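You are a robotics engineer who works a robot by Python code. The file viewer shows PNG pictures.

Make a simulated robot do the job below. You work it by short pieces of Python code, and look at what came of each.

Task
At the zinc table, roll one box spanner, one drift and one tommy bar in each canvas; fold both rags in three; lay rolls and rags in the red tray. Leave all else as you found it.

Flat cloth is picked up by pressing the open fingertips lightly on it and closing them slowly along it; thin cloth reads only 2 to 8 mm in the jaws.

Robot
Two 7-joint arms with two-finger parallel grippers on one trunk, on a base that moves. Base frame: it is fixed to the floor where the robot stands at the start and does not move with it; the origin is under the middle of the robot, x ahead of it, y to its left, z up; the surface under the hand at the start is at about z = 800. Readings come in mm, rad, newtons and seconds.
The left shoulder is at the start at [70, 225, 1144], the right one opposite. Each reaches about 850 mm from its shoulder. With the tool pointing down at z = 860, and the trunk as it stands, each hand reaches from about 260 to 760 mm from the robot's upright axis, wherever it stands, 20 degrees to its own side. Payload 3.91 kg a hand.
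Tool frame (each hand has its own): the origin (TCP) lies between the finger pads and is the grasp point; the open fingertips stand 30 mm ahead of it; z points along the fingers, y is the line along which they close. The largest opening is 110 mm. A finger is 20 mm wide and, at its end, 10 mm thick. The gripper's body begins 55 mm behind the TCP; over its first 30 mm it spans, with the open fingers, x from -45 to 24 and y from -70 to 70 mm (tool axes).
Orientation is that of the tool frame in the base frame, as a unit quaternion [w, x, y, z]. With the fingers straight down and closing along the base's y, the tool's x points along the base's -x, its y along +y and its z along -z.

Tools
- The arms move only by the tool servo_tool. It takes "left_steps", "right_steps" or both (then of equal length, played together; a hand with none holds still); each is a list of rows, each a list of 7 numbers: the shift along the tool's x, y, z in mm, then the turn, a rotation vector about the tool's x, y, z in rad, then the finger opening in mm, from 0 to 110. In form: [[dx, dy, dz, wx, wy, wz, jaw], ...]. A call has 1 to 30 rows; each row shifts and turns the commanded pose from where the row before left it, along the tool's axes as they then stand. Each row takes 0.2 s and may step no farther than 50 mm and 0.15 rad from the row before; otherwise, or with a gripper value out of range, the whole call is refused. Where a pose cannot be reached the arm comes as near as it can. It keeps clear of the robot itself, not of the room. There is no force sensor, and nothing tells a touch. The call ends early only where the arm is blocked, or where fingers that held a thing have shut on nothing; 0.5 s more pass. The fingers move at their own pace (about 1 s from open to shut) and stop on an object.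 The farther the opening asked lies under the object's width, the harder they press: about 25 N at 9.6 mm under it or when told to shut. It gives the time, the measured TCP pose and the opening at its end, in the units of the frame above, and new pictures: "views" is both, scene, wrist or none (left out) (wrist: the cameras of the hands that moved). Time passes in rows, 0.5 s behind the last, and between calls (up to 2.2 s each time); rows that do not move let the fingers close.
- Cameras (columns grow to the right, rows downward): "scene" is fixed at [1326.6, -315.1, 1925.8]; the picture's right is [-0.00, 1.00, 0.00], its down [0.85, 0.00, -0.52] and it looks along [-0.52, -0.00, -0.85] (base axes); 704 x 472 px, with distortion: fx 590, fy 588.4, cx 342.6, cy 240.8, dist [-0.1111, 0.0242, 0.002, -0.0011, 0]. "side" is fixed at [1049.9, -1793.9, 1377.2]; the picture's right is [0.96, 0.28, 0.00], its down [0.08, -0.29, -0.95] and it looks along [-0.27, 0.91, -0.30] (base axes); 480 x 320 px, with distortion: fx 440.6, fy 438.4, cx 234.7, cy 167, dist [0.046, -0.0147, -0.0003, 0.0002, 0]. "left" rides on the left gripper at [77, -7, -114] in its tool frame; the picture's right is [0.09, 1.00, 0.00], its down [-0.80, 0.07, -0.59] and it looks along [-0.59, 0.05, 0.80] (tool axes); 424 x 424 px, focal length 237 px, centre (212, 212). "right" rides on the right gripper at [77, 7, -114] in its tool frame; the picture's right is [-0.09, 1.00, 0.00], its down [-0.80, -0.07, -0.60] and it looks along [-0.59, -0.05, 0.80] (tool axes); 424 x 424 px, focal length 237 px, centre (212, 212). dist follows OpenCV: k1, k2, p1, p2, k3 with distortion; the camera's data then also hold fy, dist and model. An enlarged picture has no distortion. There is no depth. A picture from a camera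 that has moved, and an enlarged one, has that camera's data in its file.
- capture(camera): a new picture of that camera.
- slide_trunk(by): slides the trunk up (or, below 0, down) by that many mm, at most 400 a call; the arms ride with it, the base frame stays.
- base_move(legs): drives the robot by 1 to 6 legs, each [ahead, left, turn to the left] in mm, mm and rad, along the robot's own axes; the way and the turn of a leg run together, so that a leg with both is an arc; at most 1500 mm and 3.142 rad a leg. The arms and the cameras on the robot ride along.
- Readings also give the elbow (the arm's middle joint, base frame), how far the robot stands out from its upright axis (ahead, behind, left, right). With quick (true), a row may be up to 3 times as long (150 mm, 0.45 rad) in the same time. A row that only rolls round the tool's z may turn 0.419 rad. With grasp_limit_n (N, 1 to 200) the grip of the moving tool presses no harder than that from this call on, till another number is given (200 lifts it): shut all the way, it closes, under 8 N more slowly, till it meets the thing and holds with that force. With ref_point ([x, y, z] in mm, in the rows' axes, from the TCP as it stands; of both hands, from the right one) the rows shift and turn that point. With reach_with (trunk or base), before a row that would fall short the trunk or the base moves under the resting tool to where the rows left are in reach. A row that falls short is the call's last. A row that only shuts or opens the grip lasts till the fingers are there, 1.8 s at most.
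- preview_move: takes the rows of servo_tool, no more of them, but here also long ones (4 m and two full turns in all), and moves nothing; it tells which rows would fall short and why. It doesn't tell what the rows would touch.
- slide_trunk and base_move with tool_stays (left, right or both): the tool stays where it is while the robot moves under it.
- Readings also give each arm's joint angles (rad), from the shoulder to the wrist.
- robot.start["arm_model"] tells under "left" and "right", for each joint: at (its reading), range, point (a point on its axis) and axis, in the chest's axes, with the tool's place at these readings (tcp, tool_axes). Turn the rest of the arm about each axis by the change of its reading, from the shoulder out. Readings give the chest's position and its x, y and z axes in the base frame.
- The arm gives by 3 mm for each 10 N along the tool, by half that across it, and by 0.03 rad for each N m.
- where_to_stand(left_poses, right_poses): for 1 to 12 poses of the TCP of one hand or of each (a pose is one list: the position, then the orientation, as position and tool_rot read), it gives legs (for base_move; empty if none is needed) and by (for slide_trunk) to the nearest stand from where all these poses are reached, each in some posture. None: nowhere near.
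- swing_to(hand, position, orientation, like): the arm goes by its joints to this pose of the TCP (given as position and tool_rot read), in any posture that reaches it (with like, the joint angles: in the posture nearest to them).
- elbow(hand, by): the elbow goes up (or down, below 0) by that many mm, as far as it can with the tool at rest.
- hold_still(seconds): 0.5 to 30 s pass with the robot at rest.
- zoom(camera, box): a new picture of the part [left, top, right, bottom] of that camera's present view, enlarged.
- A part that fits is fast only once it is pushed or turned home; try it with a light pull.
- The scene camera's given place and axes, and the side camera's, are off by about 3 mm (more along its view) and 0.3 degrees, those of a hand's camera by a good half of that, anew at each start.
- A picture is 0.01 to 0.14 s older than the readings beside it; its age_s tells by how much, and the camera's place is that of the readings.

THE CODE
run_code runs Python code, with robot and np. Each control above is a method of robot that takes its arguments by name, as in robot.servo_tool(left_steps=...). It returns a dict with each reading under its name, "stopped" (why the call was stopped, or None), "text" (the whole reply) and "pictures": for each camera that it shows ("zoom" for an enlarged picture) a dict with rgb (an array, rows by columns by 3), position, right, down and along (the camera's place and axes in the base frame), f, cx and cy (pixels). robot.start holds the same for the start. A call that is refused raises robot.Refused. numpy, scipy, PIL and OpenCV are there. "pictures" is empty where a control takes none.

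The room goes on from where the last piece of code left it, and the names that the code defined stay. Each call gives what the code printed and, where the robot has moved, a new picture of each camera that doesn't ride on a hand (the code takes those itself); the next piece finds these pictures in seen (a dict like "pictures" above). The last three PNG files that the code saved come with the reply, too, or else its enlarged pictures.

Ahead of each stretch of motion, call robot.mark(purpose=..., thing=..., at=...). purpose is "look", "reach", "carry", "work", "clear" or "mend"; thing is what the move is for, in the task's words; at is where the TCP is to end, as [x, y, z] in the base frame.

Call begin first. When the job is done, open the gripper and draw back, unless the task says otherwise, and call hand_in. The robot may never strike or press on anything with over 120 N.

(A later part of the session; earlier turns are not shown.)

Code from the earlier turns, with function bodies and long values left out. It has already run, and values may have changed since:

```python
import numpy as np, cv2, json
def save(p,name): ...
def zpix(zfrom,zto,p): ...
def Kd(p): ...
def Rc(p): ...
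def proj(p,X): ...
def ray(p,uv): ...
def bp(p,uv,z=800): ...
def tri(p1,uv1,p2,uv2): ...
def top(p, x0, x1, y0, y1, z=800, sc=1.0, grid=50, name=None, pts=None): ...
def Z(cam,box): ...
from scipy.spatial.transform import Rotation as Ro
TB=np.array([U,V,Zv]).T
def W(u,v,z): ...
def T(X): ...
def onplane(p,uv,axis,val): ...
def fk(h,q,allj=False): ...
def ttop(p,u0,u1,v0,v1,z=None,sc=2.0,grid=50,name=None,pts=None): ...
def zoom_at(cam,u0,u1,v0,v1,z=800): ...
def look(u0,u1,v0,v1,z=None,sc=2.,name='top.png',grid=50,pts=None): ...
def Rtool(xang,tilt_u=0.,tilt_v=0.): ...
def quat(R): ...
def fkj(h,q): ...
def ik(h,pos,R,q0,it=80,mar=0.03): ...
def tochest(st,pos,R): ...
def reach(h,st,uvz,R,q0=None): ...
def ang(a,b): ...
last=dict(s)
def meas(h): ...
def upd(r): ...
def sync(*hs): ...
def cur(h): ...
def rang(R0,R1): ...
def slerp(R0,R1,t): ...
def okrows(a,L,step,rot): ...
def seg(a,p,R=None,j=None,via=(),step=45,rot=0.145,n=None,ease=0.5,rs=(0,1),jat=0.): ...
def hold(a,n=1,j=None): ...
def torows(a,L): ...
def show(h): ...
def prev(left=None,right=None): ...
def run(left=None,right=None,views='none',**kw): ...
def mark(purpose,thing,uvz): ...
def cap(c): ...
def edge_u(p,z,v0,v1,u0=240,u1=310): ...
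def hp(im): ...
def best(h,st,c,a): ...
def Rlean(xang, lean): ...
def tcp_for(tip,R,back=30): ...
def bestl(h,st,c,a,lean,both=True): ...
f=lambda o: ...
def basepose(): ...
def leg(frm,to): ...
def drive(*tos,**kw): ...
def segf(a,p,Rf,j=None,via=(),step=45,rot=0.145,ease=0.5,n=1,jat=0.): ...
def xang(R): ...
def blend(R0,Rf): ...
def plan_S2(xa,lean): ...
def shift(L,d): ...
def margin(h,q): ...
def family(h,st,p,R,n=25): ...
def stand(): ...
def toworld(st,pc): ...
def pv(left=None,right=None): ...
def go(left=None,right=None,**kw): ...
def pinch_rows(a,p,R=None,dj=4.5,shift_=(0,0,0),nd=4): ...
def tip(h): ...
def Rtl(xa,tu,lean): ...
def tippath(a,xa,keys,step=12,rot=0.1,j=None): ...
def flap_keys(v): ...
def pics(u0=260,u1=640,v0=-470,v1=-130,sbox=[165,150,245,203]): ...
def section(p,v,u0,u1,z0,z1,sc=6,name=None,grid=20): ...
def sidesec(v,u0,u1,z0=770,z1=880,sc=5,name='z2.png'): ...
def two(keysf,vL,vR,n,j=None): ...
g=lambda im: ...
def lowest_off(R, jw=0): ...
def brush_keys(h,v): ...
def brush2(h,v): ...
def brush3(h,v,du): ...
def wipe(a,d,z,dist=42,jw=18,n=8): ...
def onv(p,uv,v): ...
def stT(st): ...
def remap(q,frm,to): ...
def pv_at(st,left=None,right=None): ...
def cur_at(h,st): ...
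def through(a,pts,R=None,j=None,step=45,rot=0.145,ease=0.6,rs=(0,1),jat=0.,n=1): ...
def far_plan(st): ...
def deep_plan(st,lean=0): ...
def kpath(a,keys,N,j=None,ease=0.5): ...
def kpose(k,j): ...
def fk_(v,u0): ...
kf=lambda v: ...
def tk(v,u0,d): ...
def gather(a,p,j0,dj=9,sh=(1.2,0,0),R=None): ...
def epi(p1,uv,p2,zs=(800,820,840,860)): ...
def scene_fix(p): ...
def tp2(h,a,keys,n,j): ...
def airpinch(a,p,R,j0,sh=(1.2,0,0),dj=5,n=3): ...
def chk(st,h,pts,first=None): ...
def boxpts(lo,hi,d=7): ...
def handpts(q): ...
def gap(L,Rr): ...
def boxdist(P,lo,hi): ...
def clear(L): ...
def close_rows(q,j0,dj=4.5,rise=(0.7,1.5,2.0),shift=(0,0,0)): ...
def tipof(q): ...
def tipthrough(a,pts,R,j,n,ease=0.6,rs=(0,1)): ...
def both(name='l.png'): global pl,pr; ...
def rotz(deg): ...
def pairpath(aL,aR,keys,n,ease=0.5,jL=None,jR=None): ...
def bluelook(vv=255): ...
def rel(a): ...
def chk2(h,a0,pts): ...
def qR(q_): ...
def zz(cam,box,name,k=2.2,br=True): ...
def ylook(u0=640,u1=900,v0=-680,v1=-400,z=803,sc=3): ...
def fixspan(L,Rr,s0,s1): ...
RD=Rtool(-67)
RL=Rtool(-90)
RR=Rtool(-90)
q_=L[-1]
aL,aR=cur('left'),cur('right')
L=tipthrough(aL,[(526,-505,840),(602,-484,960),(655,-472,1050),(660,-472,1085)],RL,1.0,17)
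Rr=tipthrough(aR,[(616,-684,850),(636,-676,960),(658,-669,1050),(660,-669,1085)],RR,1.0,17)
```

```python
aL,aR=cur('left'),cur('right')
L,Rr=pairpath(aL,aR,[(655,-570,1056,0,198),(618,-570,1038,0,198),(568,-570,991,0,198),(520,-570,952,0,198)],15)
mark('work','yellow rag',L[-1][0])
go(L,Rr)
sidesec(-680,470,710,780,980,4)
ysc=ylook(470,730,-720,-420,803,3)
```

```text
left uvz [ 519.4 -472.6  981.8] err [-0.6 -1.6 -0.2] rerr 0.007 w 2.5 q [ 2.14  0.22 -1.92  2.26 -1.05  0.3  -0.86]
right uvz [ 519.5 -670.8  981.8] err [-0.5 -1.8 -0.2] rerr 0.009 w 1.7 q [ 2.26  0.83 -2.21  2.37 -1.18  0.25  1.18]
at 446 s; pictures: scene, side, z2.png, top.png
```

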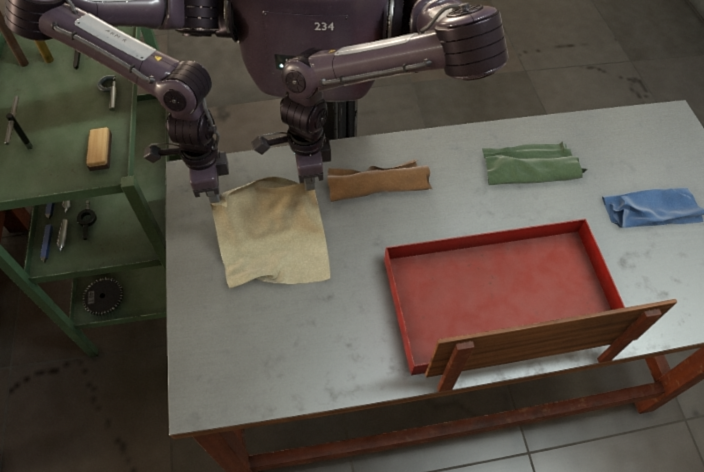

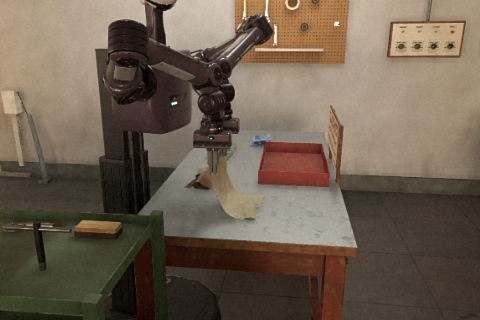

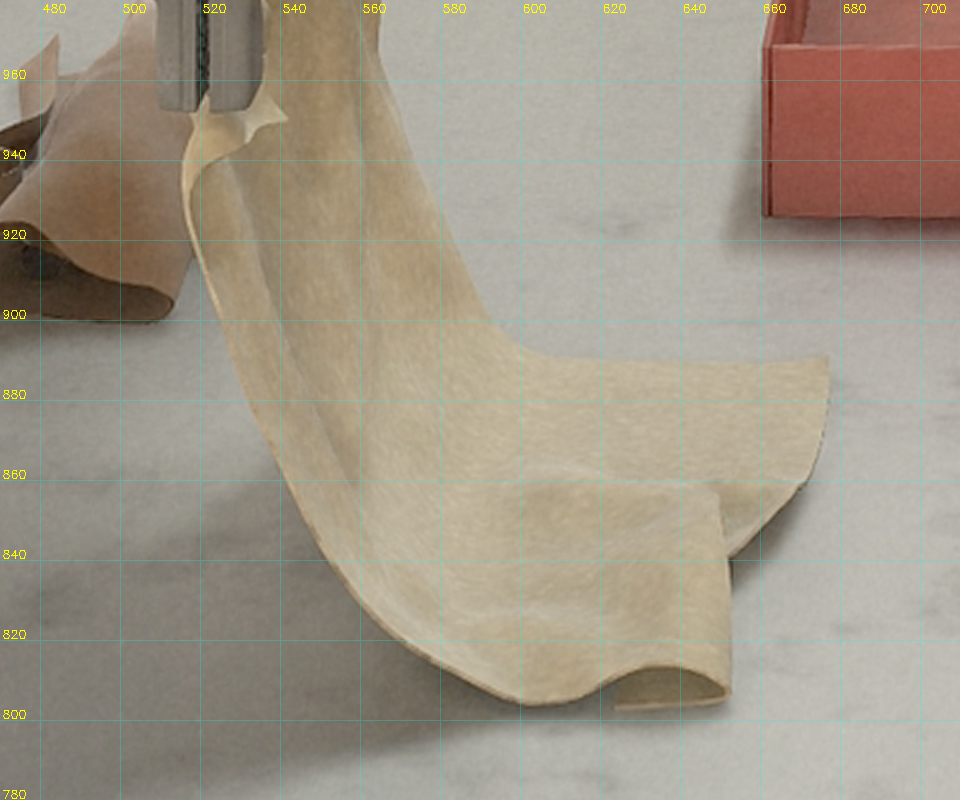

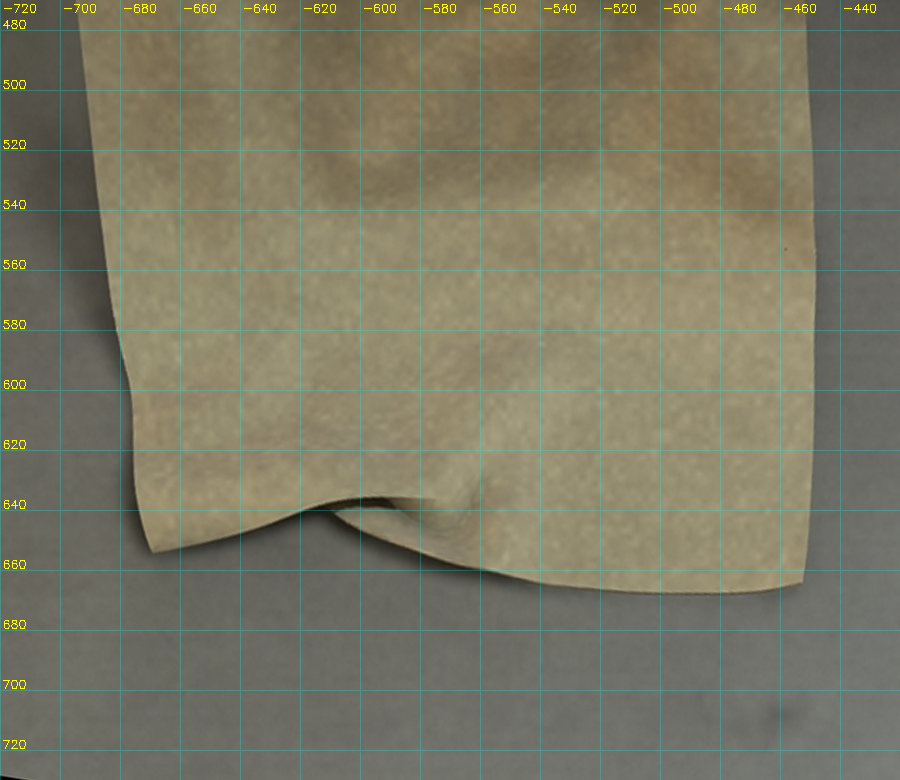

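```python
aL,aR=cur('left'),cur('right')
L,Rr=pairpath(aL,aR,[(548,-570,1010,0,198),(572,-570,1055,0,198),(580,-570,1078,0,198)],9)
mark('mend','yellow rag',L[-1][0])
go(L,Rr)
sidesec(-680,470,710,780,980,4)
z_=zz('scene',[170,130,370,310],'z1.png',1.5,False)
```

```text
left uvz [ 579.6 -472.5 1108. ] err [-0.4 -1.5  0. ] rerr 0.007 w 2.5 q [ 2.39  0.36 -1.84  2.08 -1.2   0.68 -1.13]
right uvz [ 579.7 -671.4 1108.4] err [-0.3 -2.4  0.4] rerr 0.009 w 1.7 q [ 2.51  0.69 -2.13  2.1  -1.3   0.65  1.04]
at 449 s; pictures: scene, side, z2.png, z1.png
```

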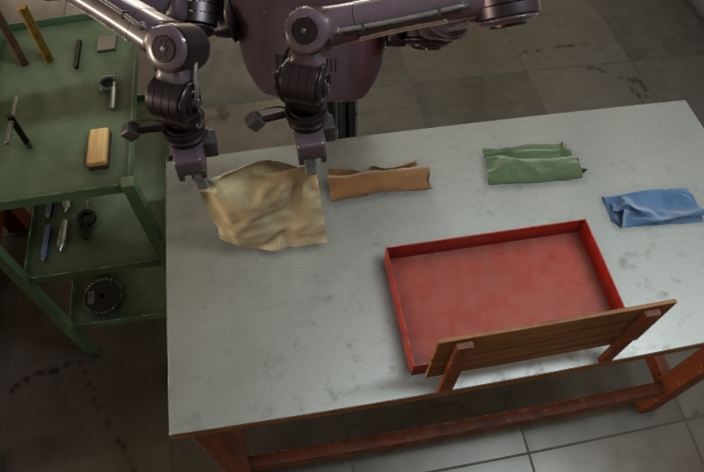

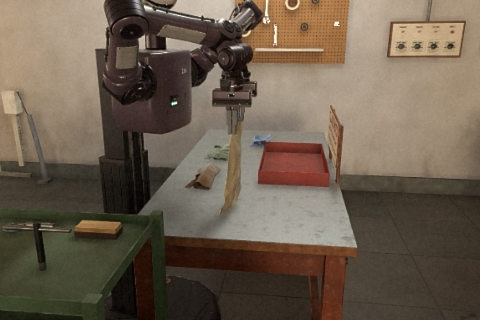

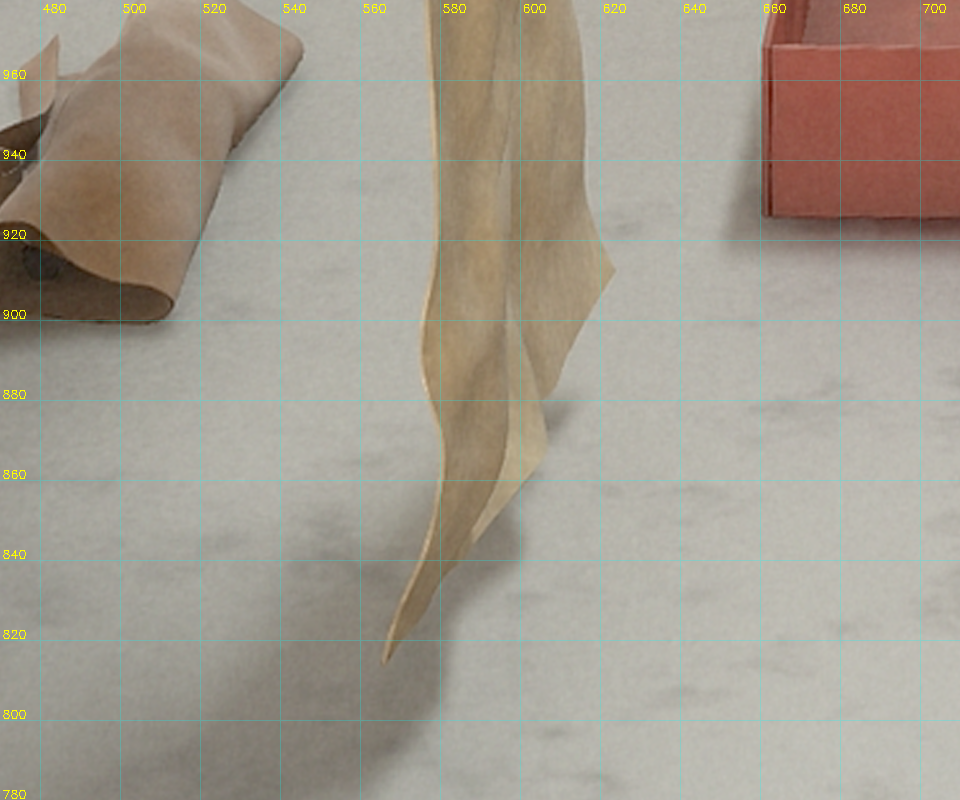

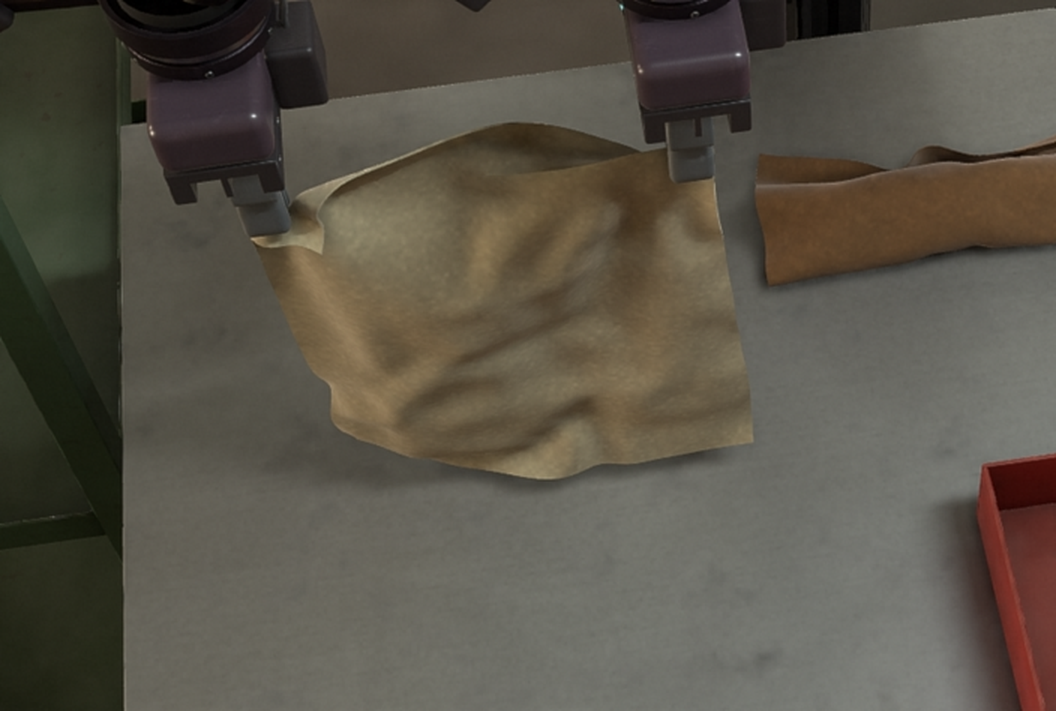

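```python
print(last['clock'],last['left_width'],last['right_width'])
aL,aR=cur('left'),cur('right')
L,Rr=pairpath(aL,aR,[(596,-570,1052,0,198),(645,-570,1036,0,198),(695,-570,992,0,198),(738,-570,953,0,198)],15)
mark('work','yellow rag',L[-1][0])
go(L,Rr)
sidesec(-680,540,780,780,980,4)
ysc=ylook(520,780,-720,-420,803,3)
both()
```

```text
448.4 2.5 1.7
left uvz [ 737.7 -471.1  982.6] err [-0.3 -0.1 -0.4] rerr 0.007 w 2.5 q [ 2.11  0.25 -2.21  1.64 -1.04  0.48 -1.53]
right uvz [ 737.9 -670.4  982.7] err [-0.1 -1.4 -0.3] rerr 0.007 w 1.7 q [ 2.05  0.32 -2.23  1.46 -1.12  0.51  0.85]
at 453 s; pictures: scene, side, z2.png, top.png, l.png
```

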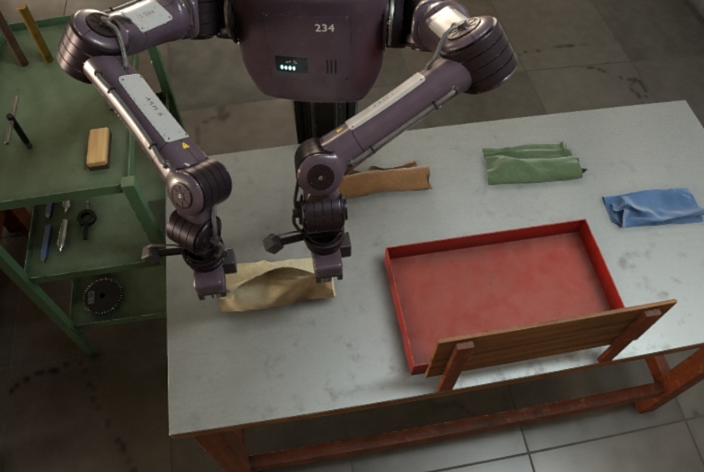

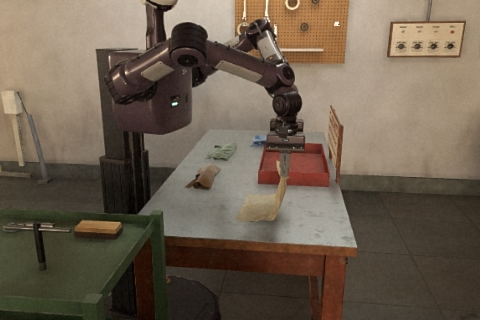

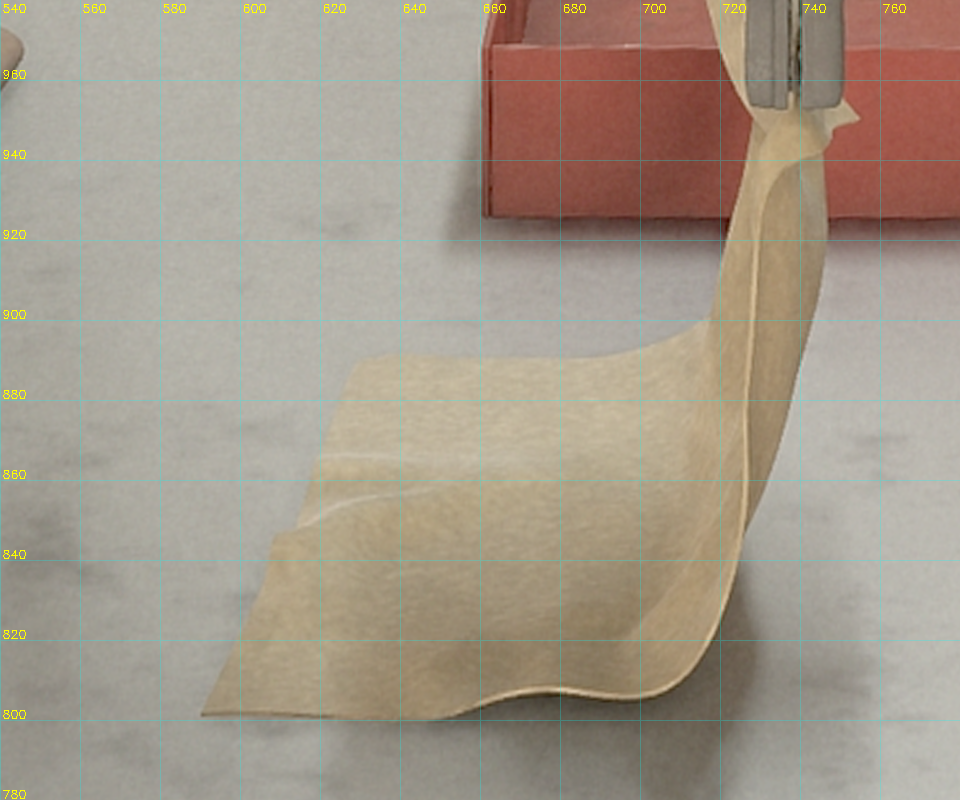

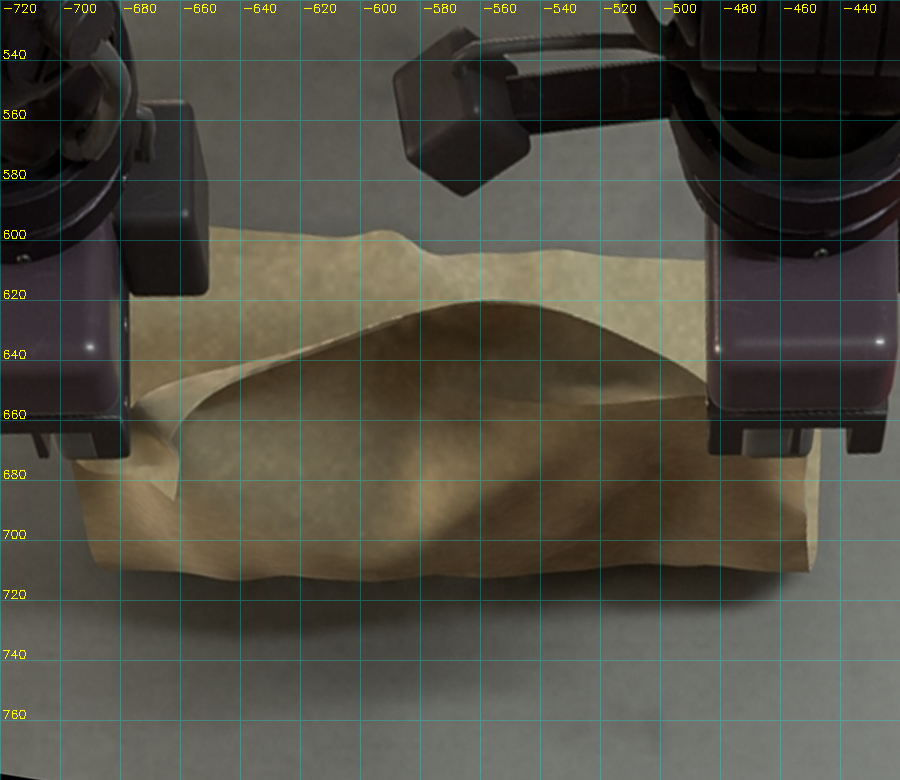

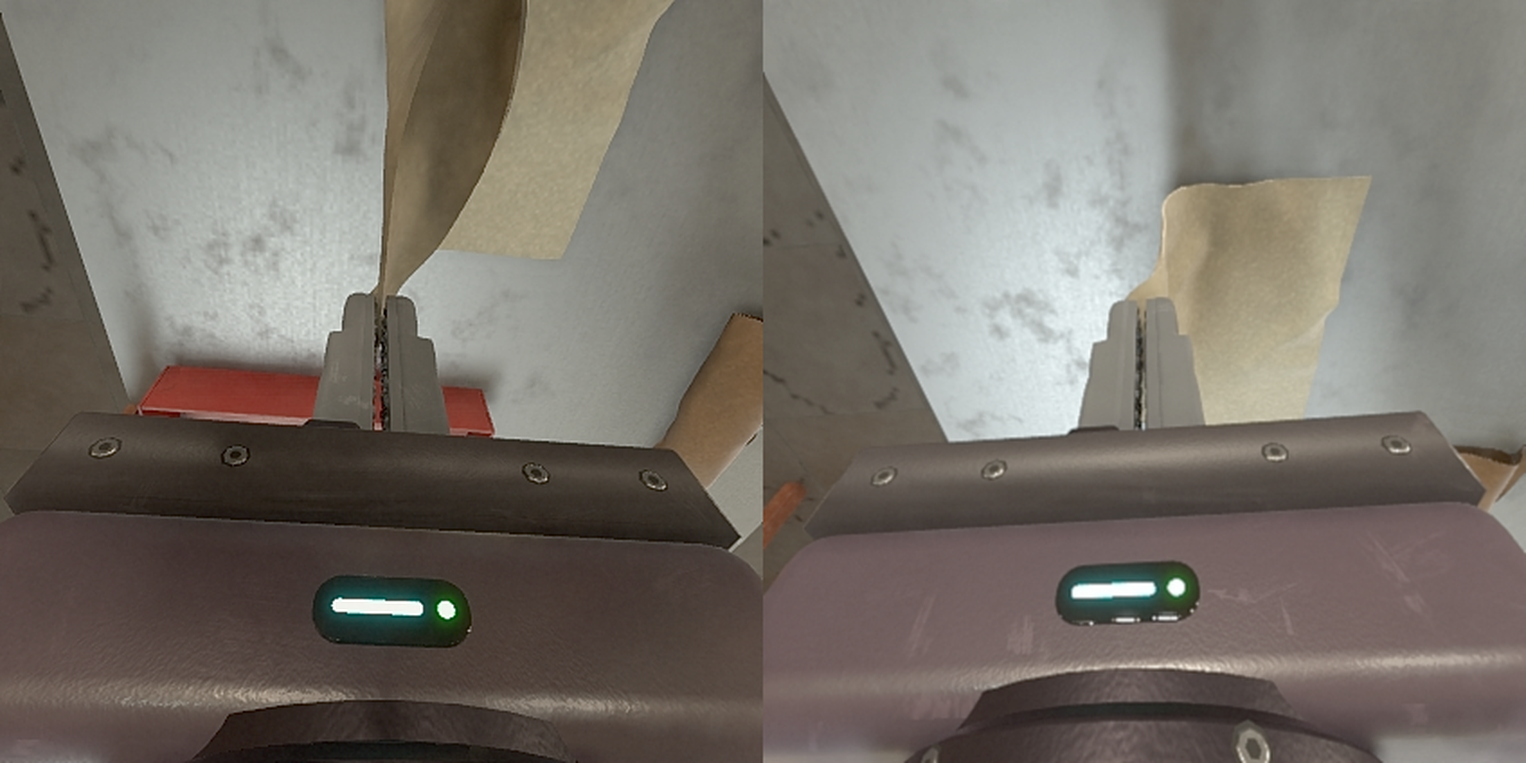

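```python
aL,aR=cur('left'),cur('right')
L,Rr=pairpath(aL,aR,[(692,-570,958,-3,198),(630,-570,929,-6,198),(591,-570,890,-8.5,198),(571,-570,864,-9.5,198)],15)
mark('work','yellow rag',L[-1][0])
go(L,Rr)
sidesec(-685,520,760,780,920,4.5)
ysc=ylook(520,780,-720,-420,806,3)
both()
```

```text
left uvz [ 587.  -473.3  893.5] err [-0.3 -0.9 -0.5] rerr 0.008 w 2.5 q [ 1.97  0.19 -2.17  2.03 -0.95  0.14 -1.28]
right uvz [ 554.  -669.5  893.1] err [-0.7 -1.9 -0.9] rerr 0.008 w 1.7 q [ 1.94  0.73 -2.22  2.15 -1.09  0.02  1.25]
at 457 s; pictures: scene, side, z2.png, top.png, l.png
```

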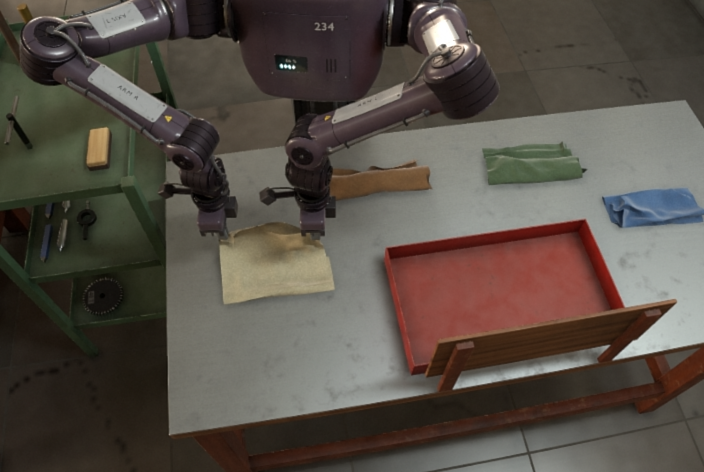

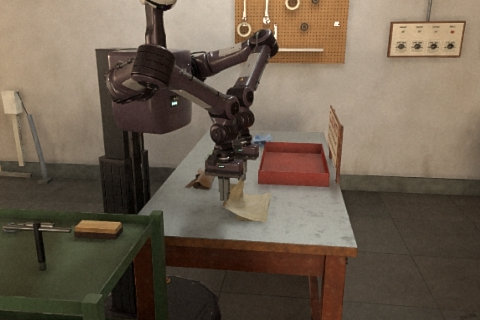

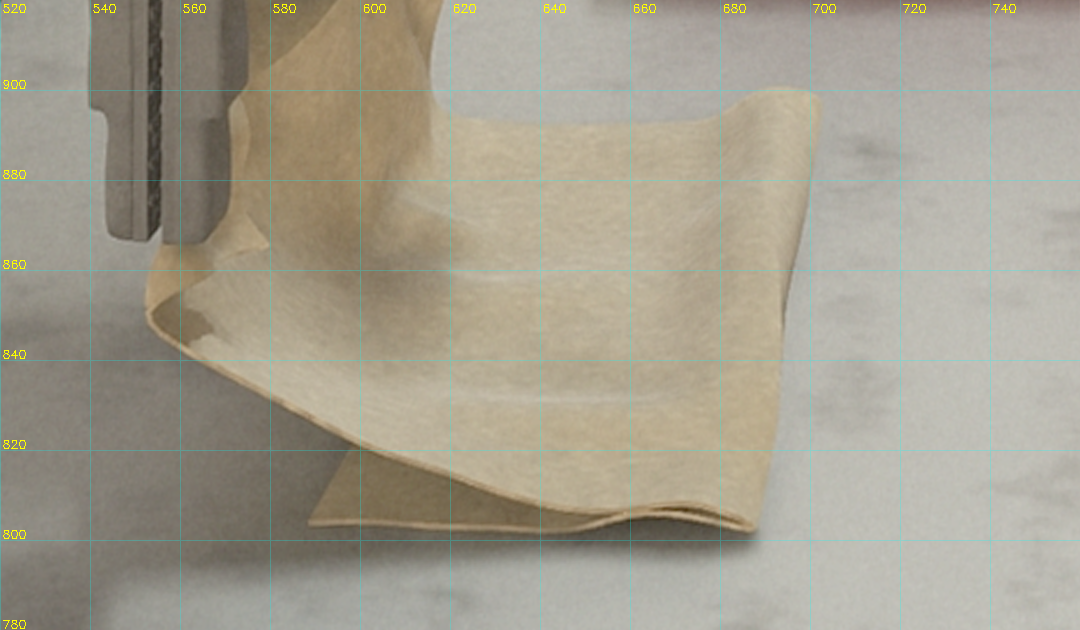

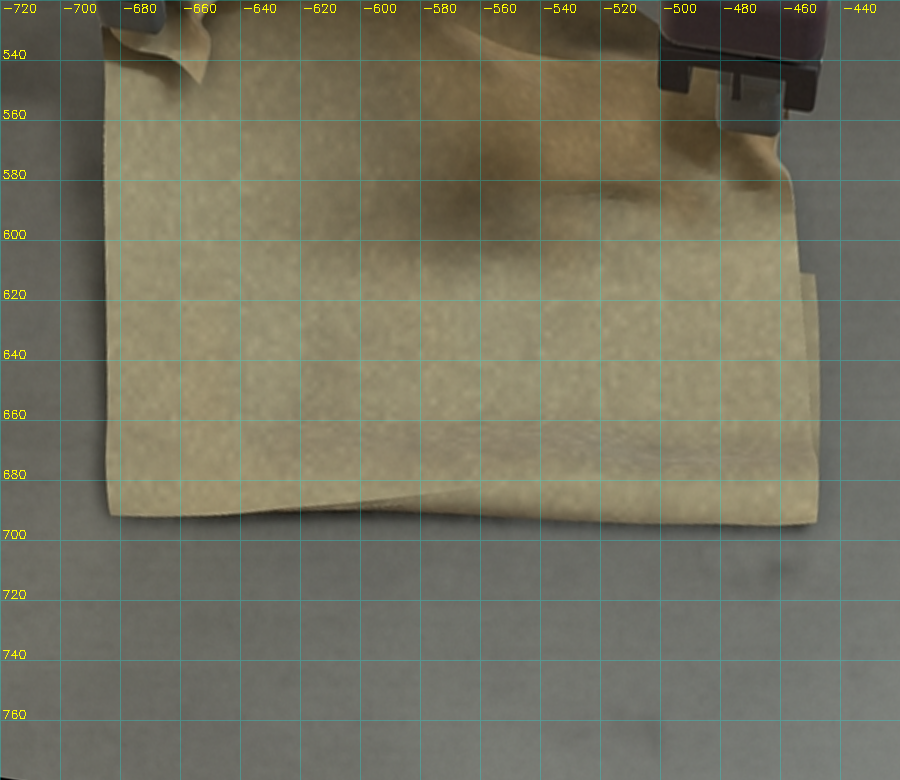

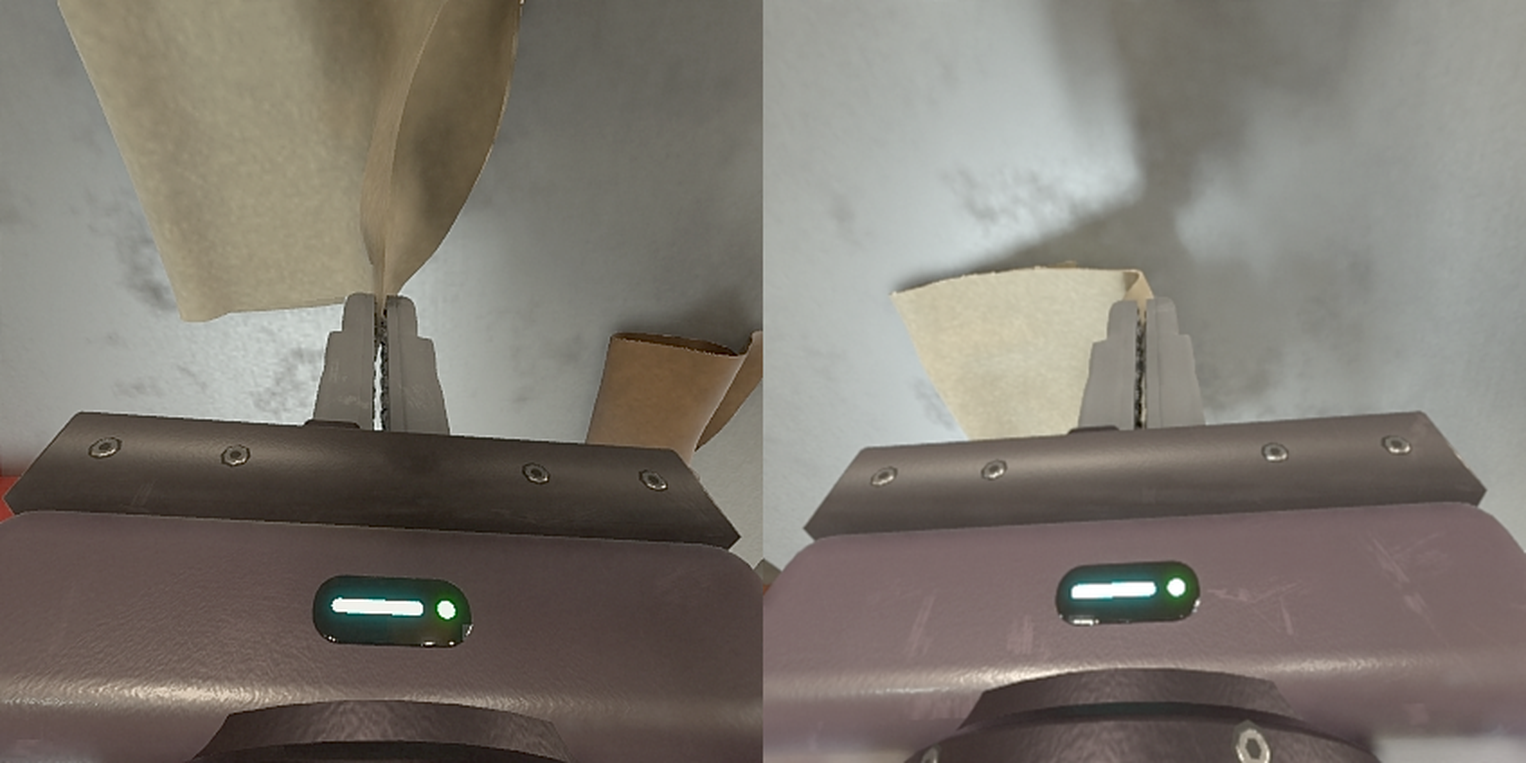

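```python
aL,aR=cur('left'),cur('right')
L,Rr=pairpath(aL,aR,[(598,-570,869,-5,198),(625,-570,857,0,198),(646,-570,836,3,198),(657,-570,819,4,198)],13)
def tilt_about_tip(Lq,deg,t0=0.3,t1=1.0):
    o=[]
    for i,q_ in enumerate(Lq):
        f_=np.clip(((i+1)/len(Lq)-t0)/(t1-t0),0,1); Rm=TB@Ro.from_rotvec([0,-np.radians(deg*f_),0]).as_matrix()@TB.T@q_[1]
        o.append((tcp_for(tipof(q_),Rm),Rm,q_[2]))
    return o
L=tilt_about_tip(L,-28)
print(okrows(aL,L,45,0.145),min(gap(L,Rr)),T(L[-1][1][:,2]).round(2),clear(L))
mark('work','yellow rag',L[-1][0])
go(L,Rr)
sidesec(-685,560,740,780,920,5.5)
ysc=ylook(540,760,-720,-420,808,3)
both()
```

```text
True 48 [-0.47  0.   -0.88] {'sign': 141, 'near': 105, 'far': 156, 'lw': 545, 'rw': 95}
left uvz [ 680.4 -472.8  844.6] err [-0.1 -1.4 -0.9] rerr 0.007 w 2.5 q [ 1.71  0.14 -2.29  1.31 -0.97  0.78 -1.78]
right uvz [ 647.5 -669.8  848.8] err [ 0.  -1.3 -0.2] rerr 0.007 w 1.7 q [ 1.8   0.51 -2.23  1.75 -0.99  0.1   1.05]
at 460 s; pictures: scene, side, z2.png, top.png, l.png
```

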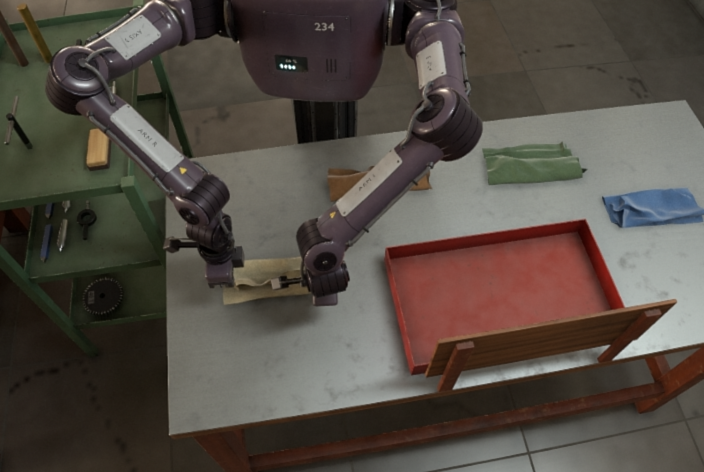

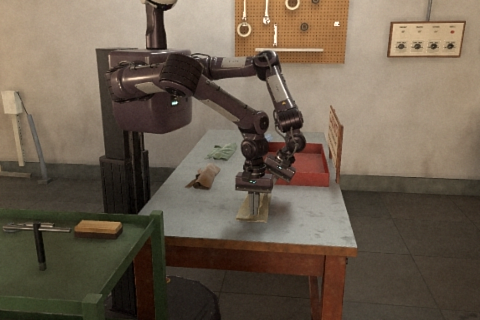

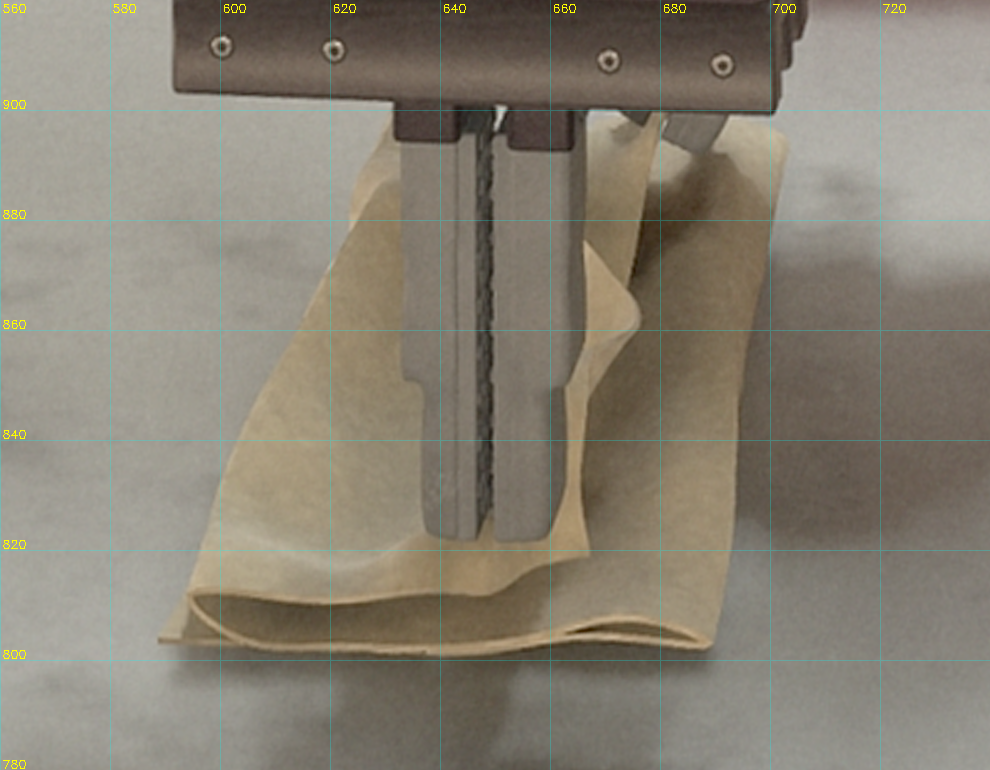

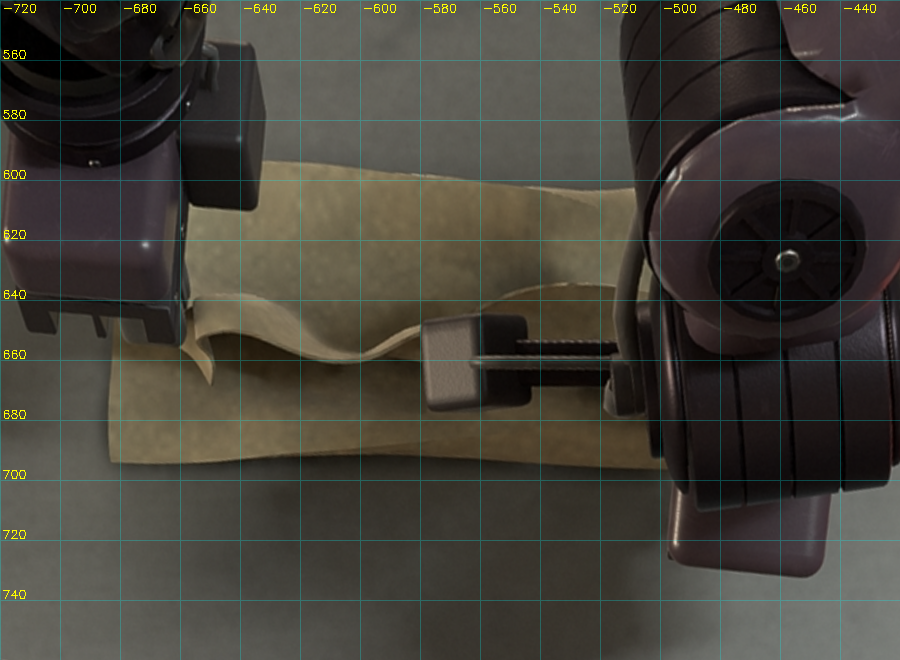

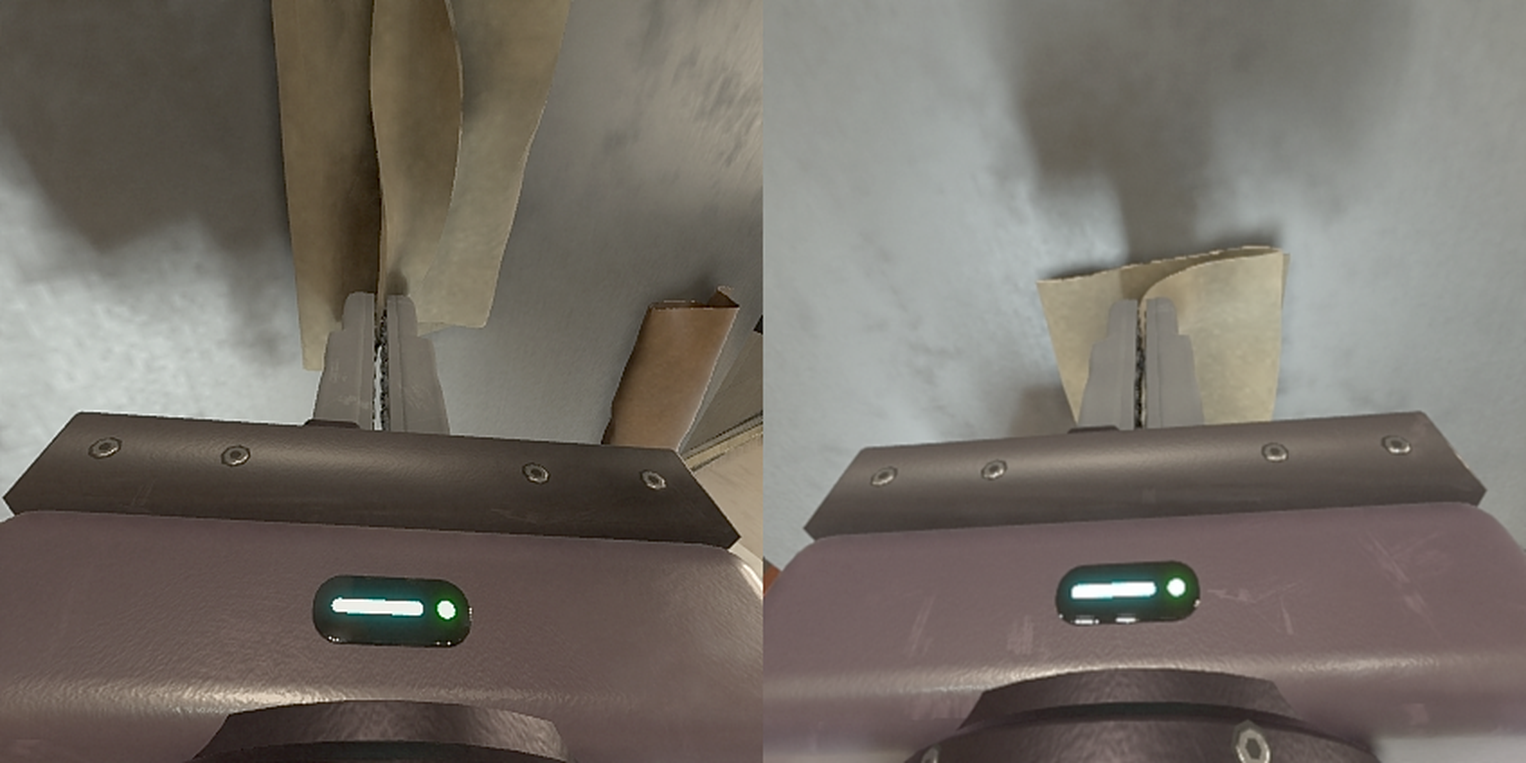

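```python
aL,aR=cur('left'),cur('right')
def rel2(a,D): return [(a[0]+np.array((du,0,dz),float),a[1],j) for du,dz,j in D]
L=rel2(aL,((2,2,10),(7,5,19),(14,6,26),(24,6,30),(36,8,30),(48,14,30),(56,30,30),(58,55,30)))
Rr=rel2(aR,((5,0,10),(11,0,19),(18,0,26),(28,0,30),(40,2,30),(52,10,30),(60,28,30),(62,55,30)))
mark('clear','yellow rag',L[-1][0])
go(L,Rr)
sidesec(-685,560,740,780,920,5.5)
ysc=ylook(540,760,-720,-420,808,3)
both()
```

```text
left uvz [ 738.3 -472.7  900.5] err [-0.2 -1.2  0. ] rerr 0.006 w 30.2 q [ 1.78  0.05 -2.34  1.07 -1.14  0.99 -2.  ]
right uvz [ 708.6 -669.8  904.4] err [-0.9 -1.2  0.4] rerr 0.008 w 29.9 q [ 1.88  0.4  -2.19  1.55 -1.08  0.29  0.98]
at 462 s; pictures: scene, side, z2.png, top.png, l.png
```

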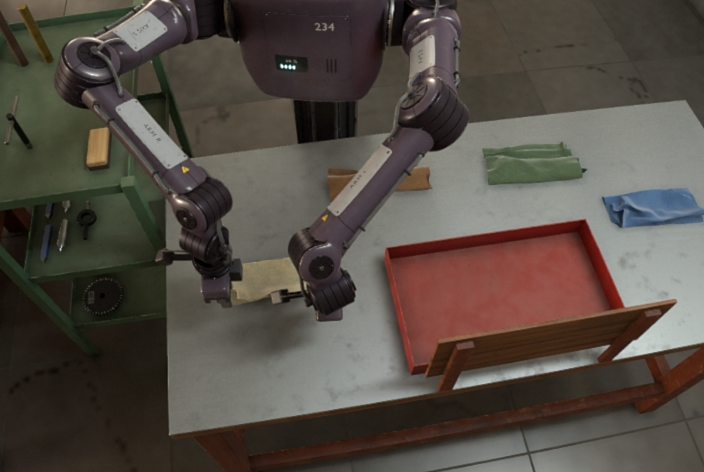

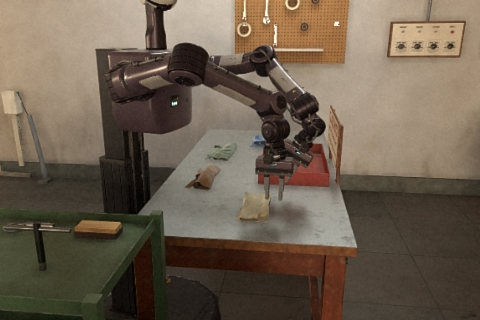

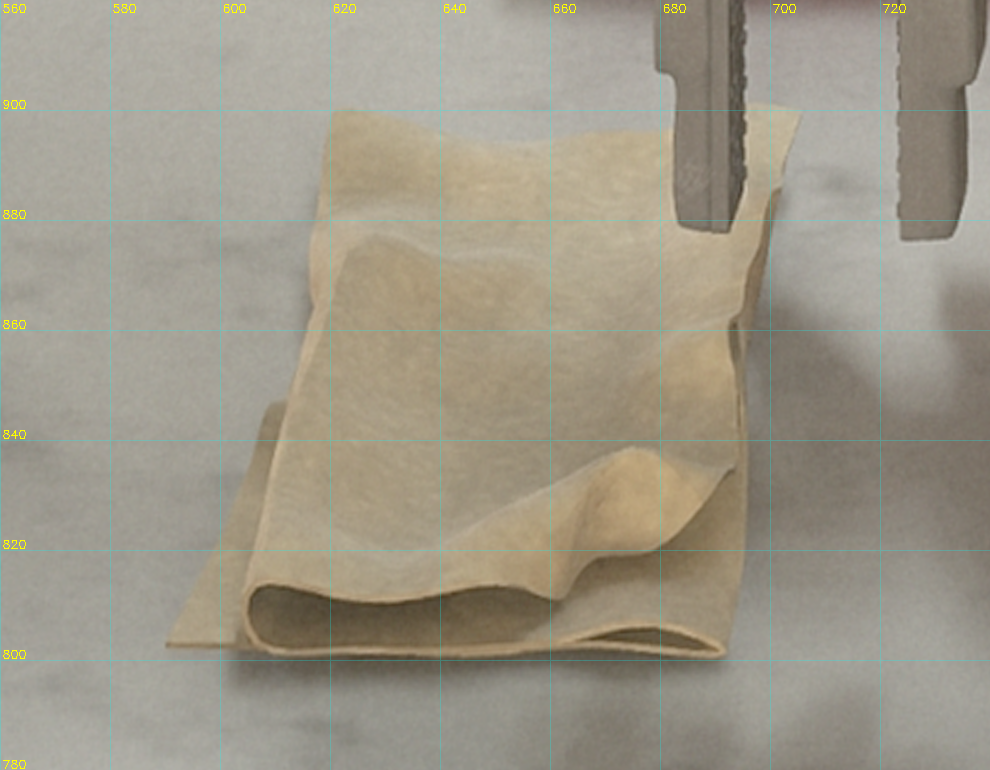

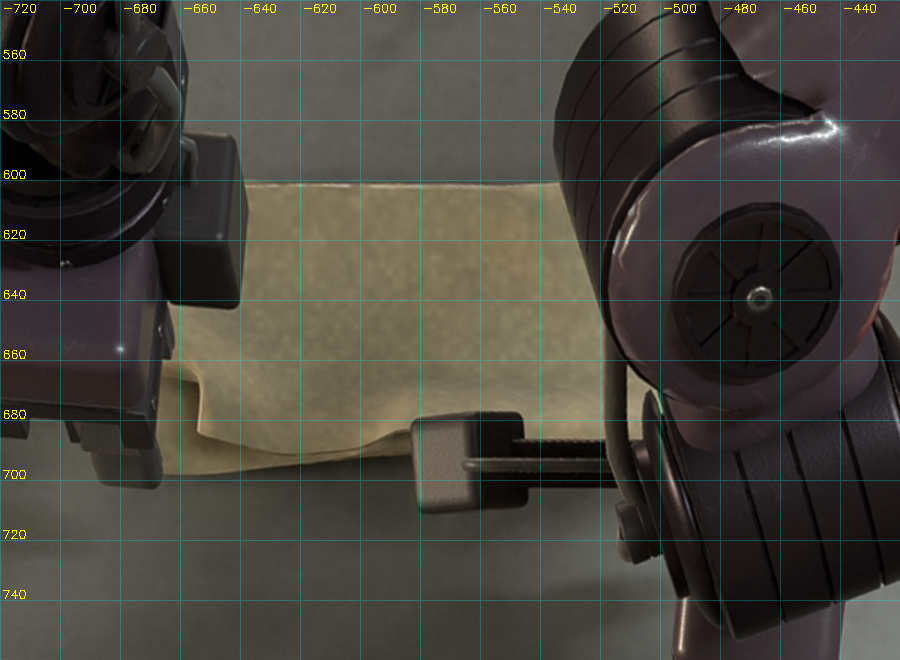

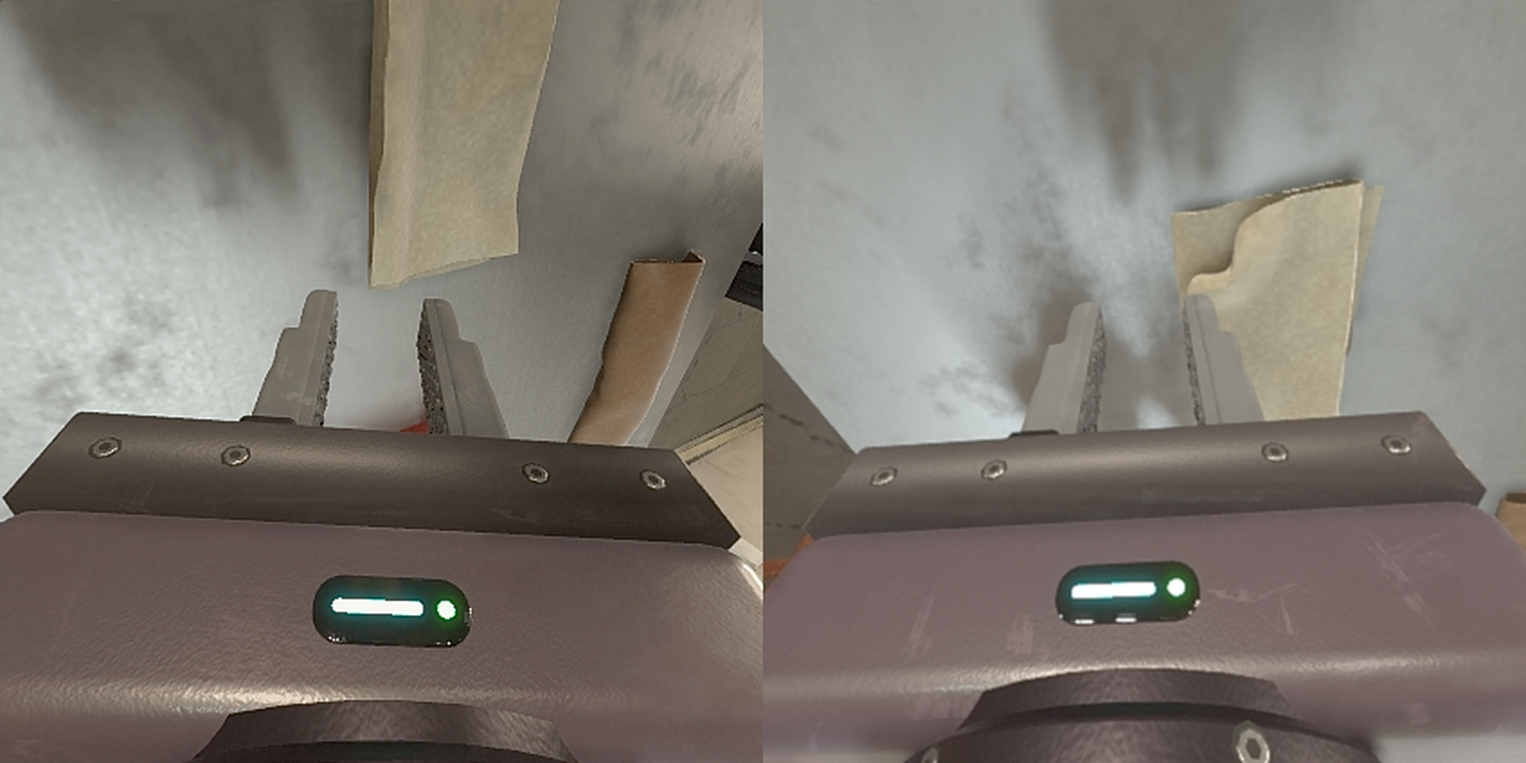

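```python
p_=zoom_at('scene',610,960,-360,170); sf=scene_fix(p_)
ttop(sf,600,960,-370,170,857,2.2,20,'top.png')
ttop(sf,600,960,-370,170,804,2.2,20,'z1.png')
sidesec(-330,860,1000,780,1060,3.2)
```

```text
at 462 s; pictures: top.png, z1.png, z2.png
```

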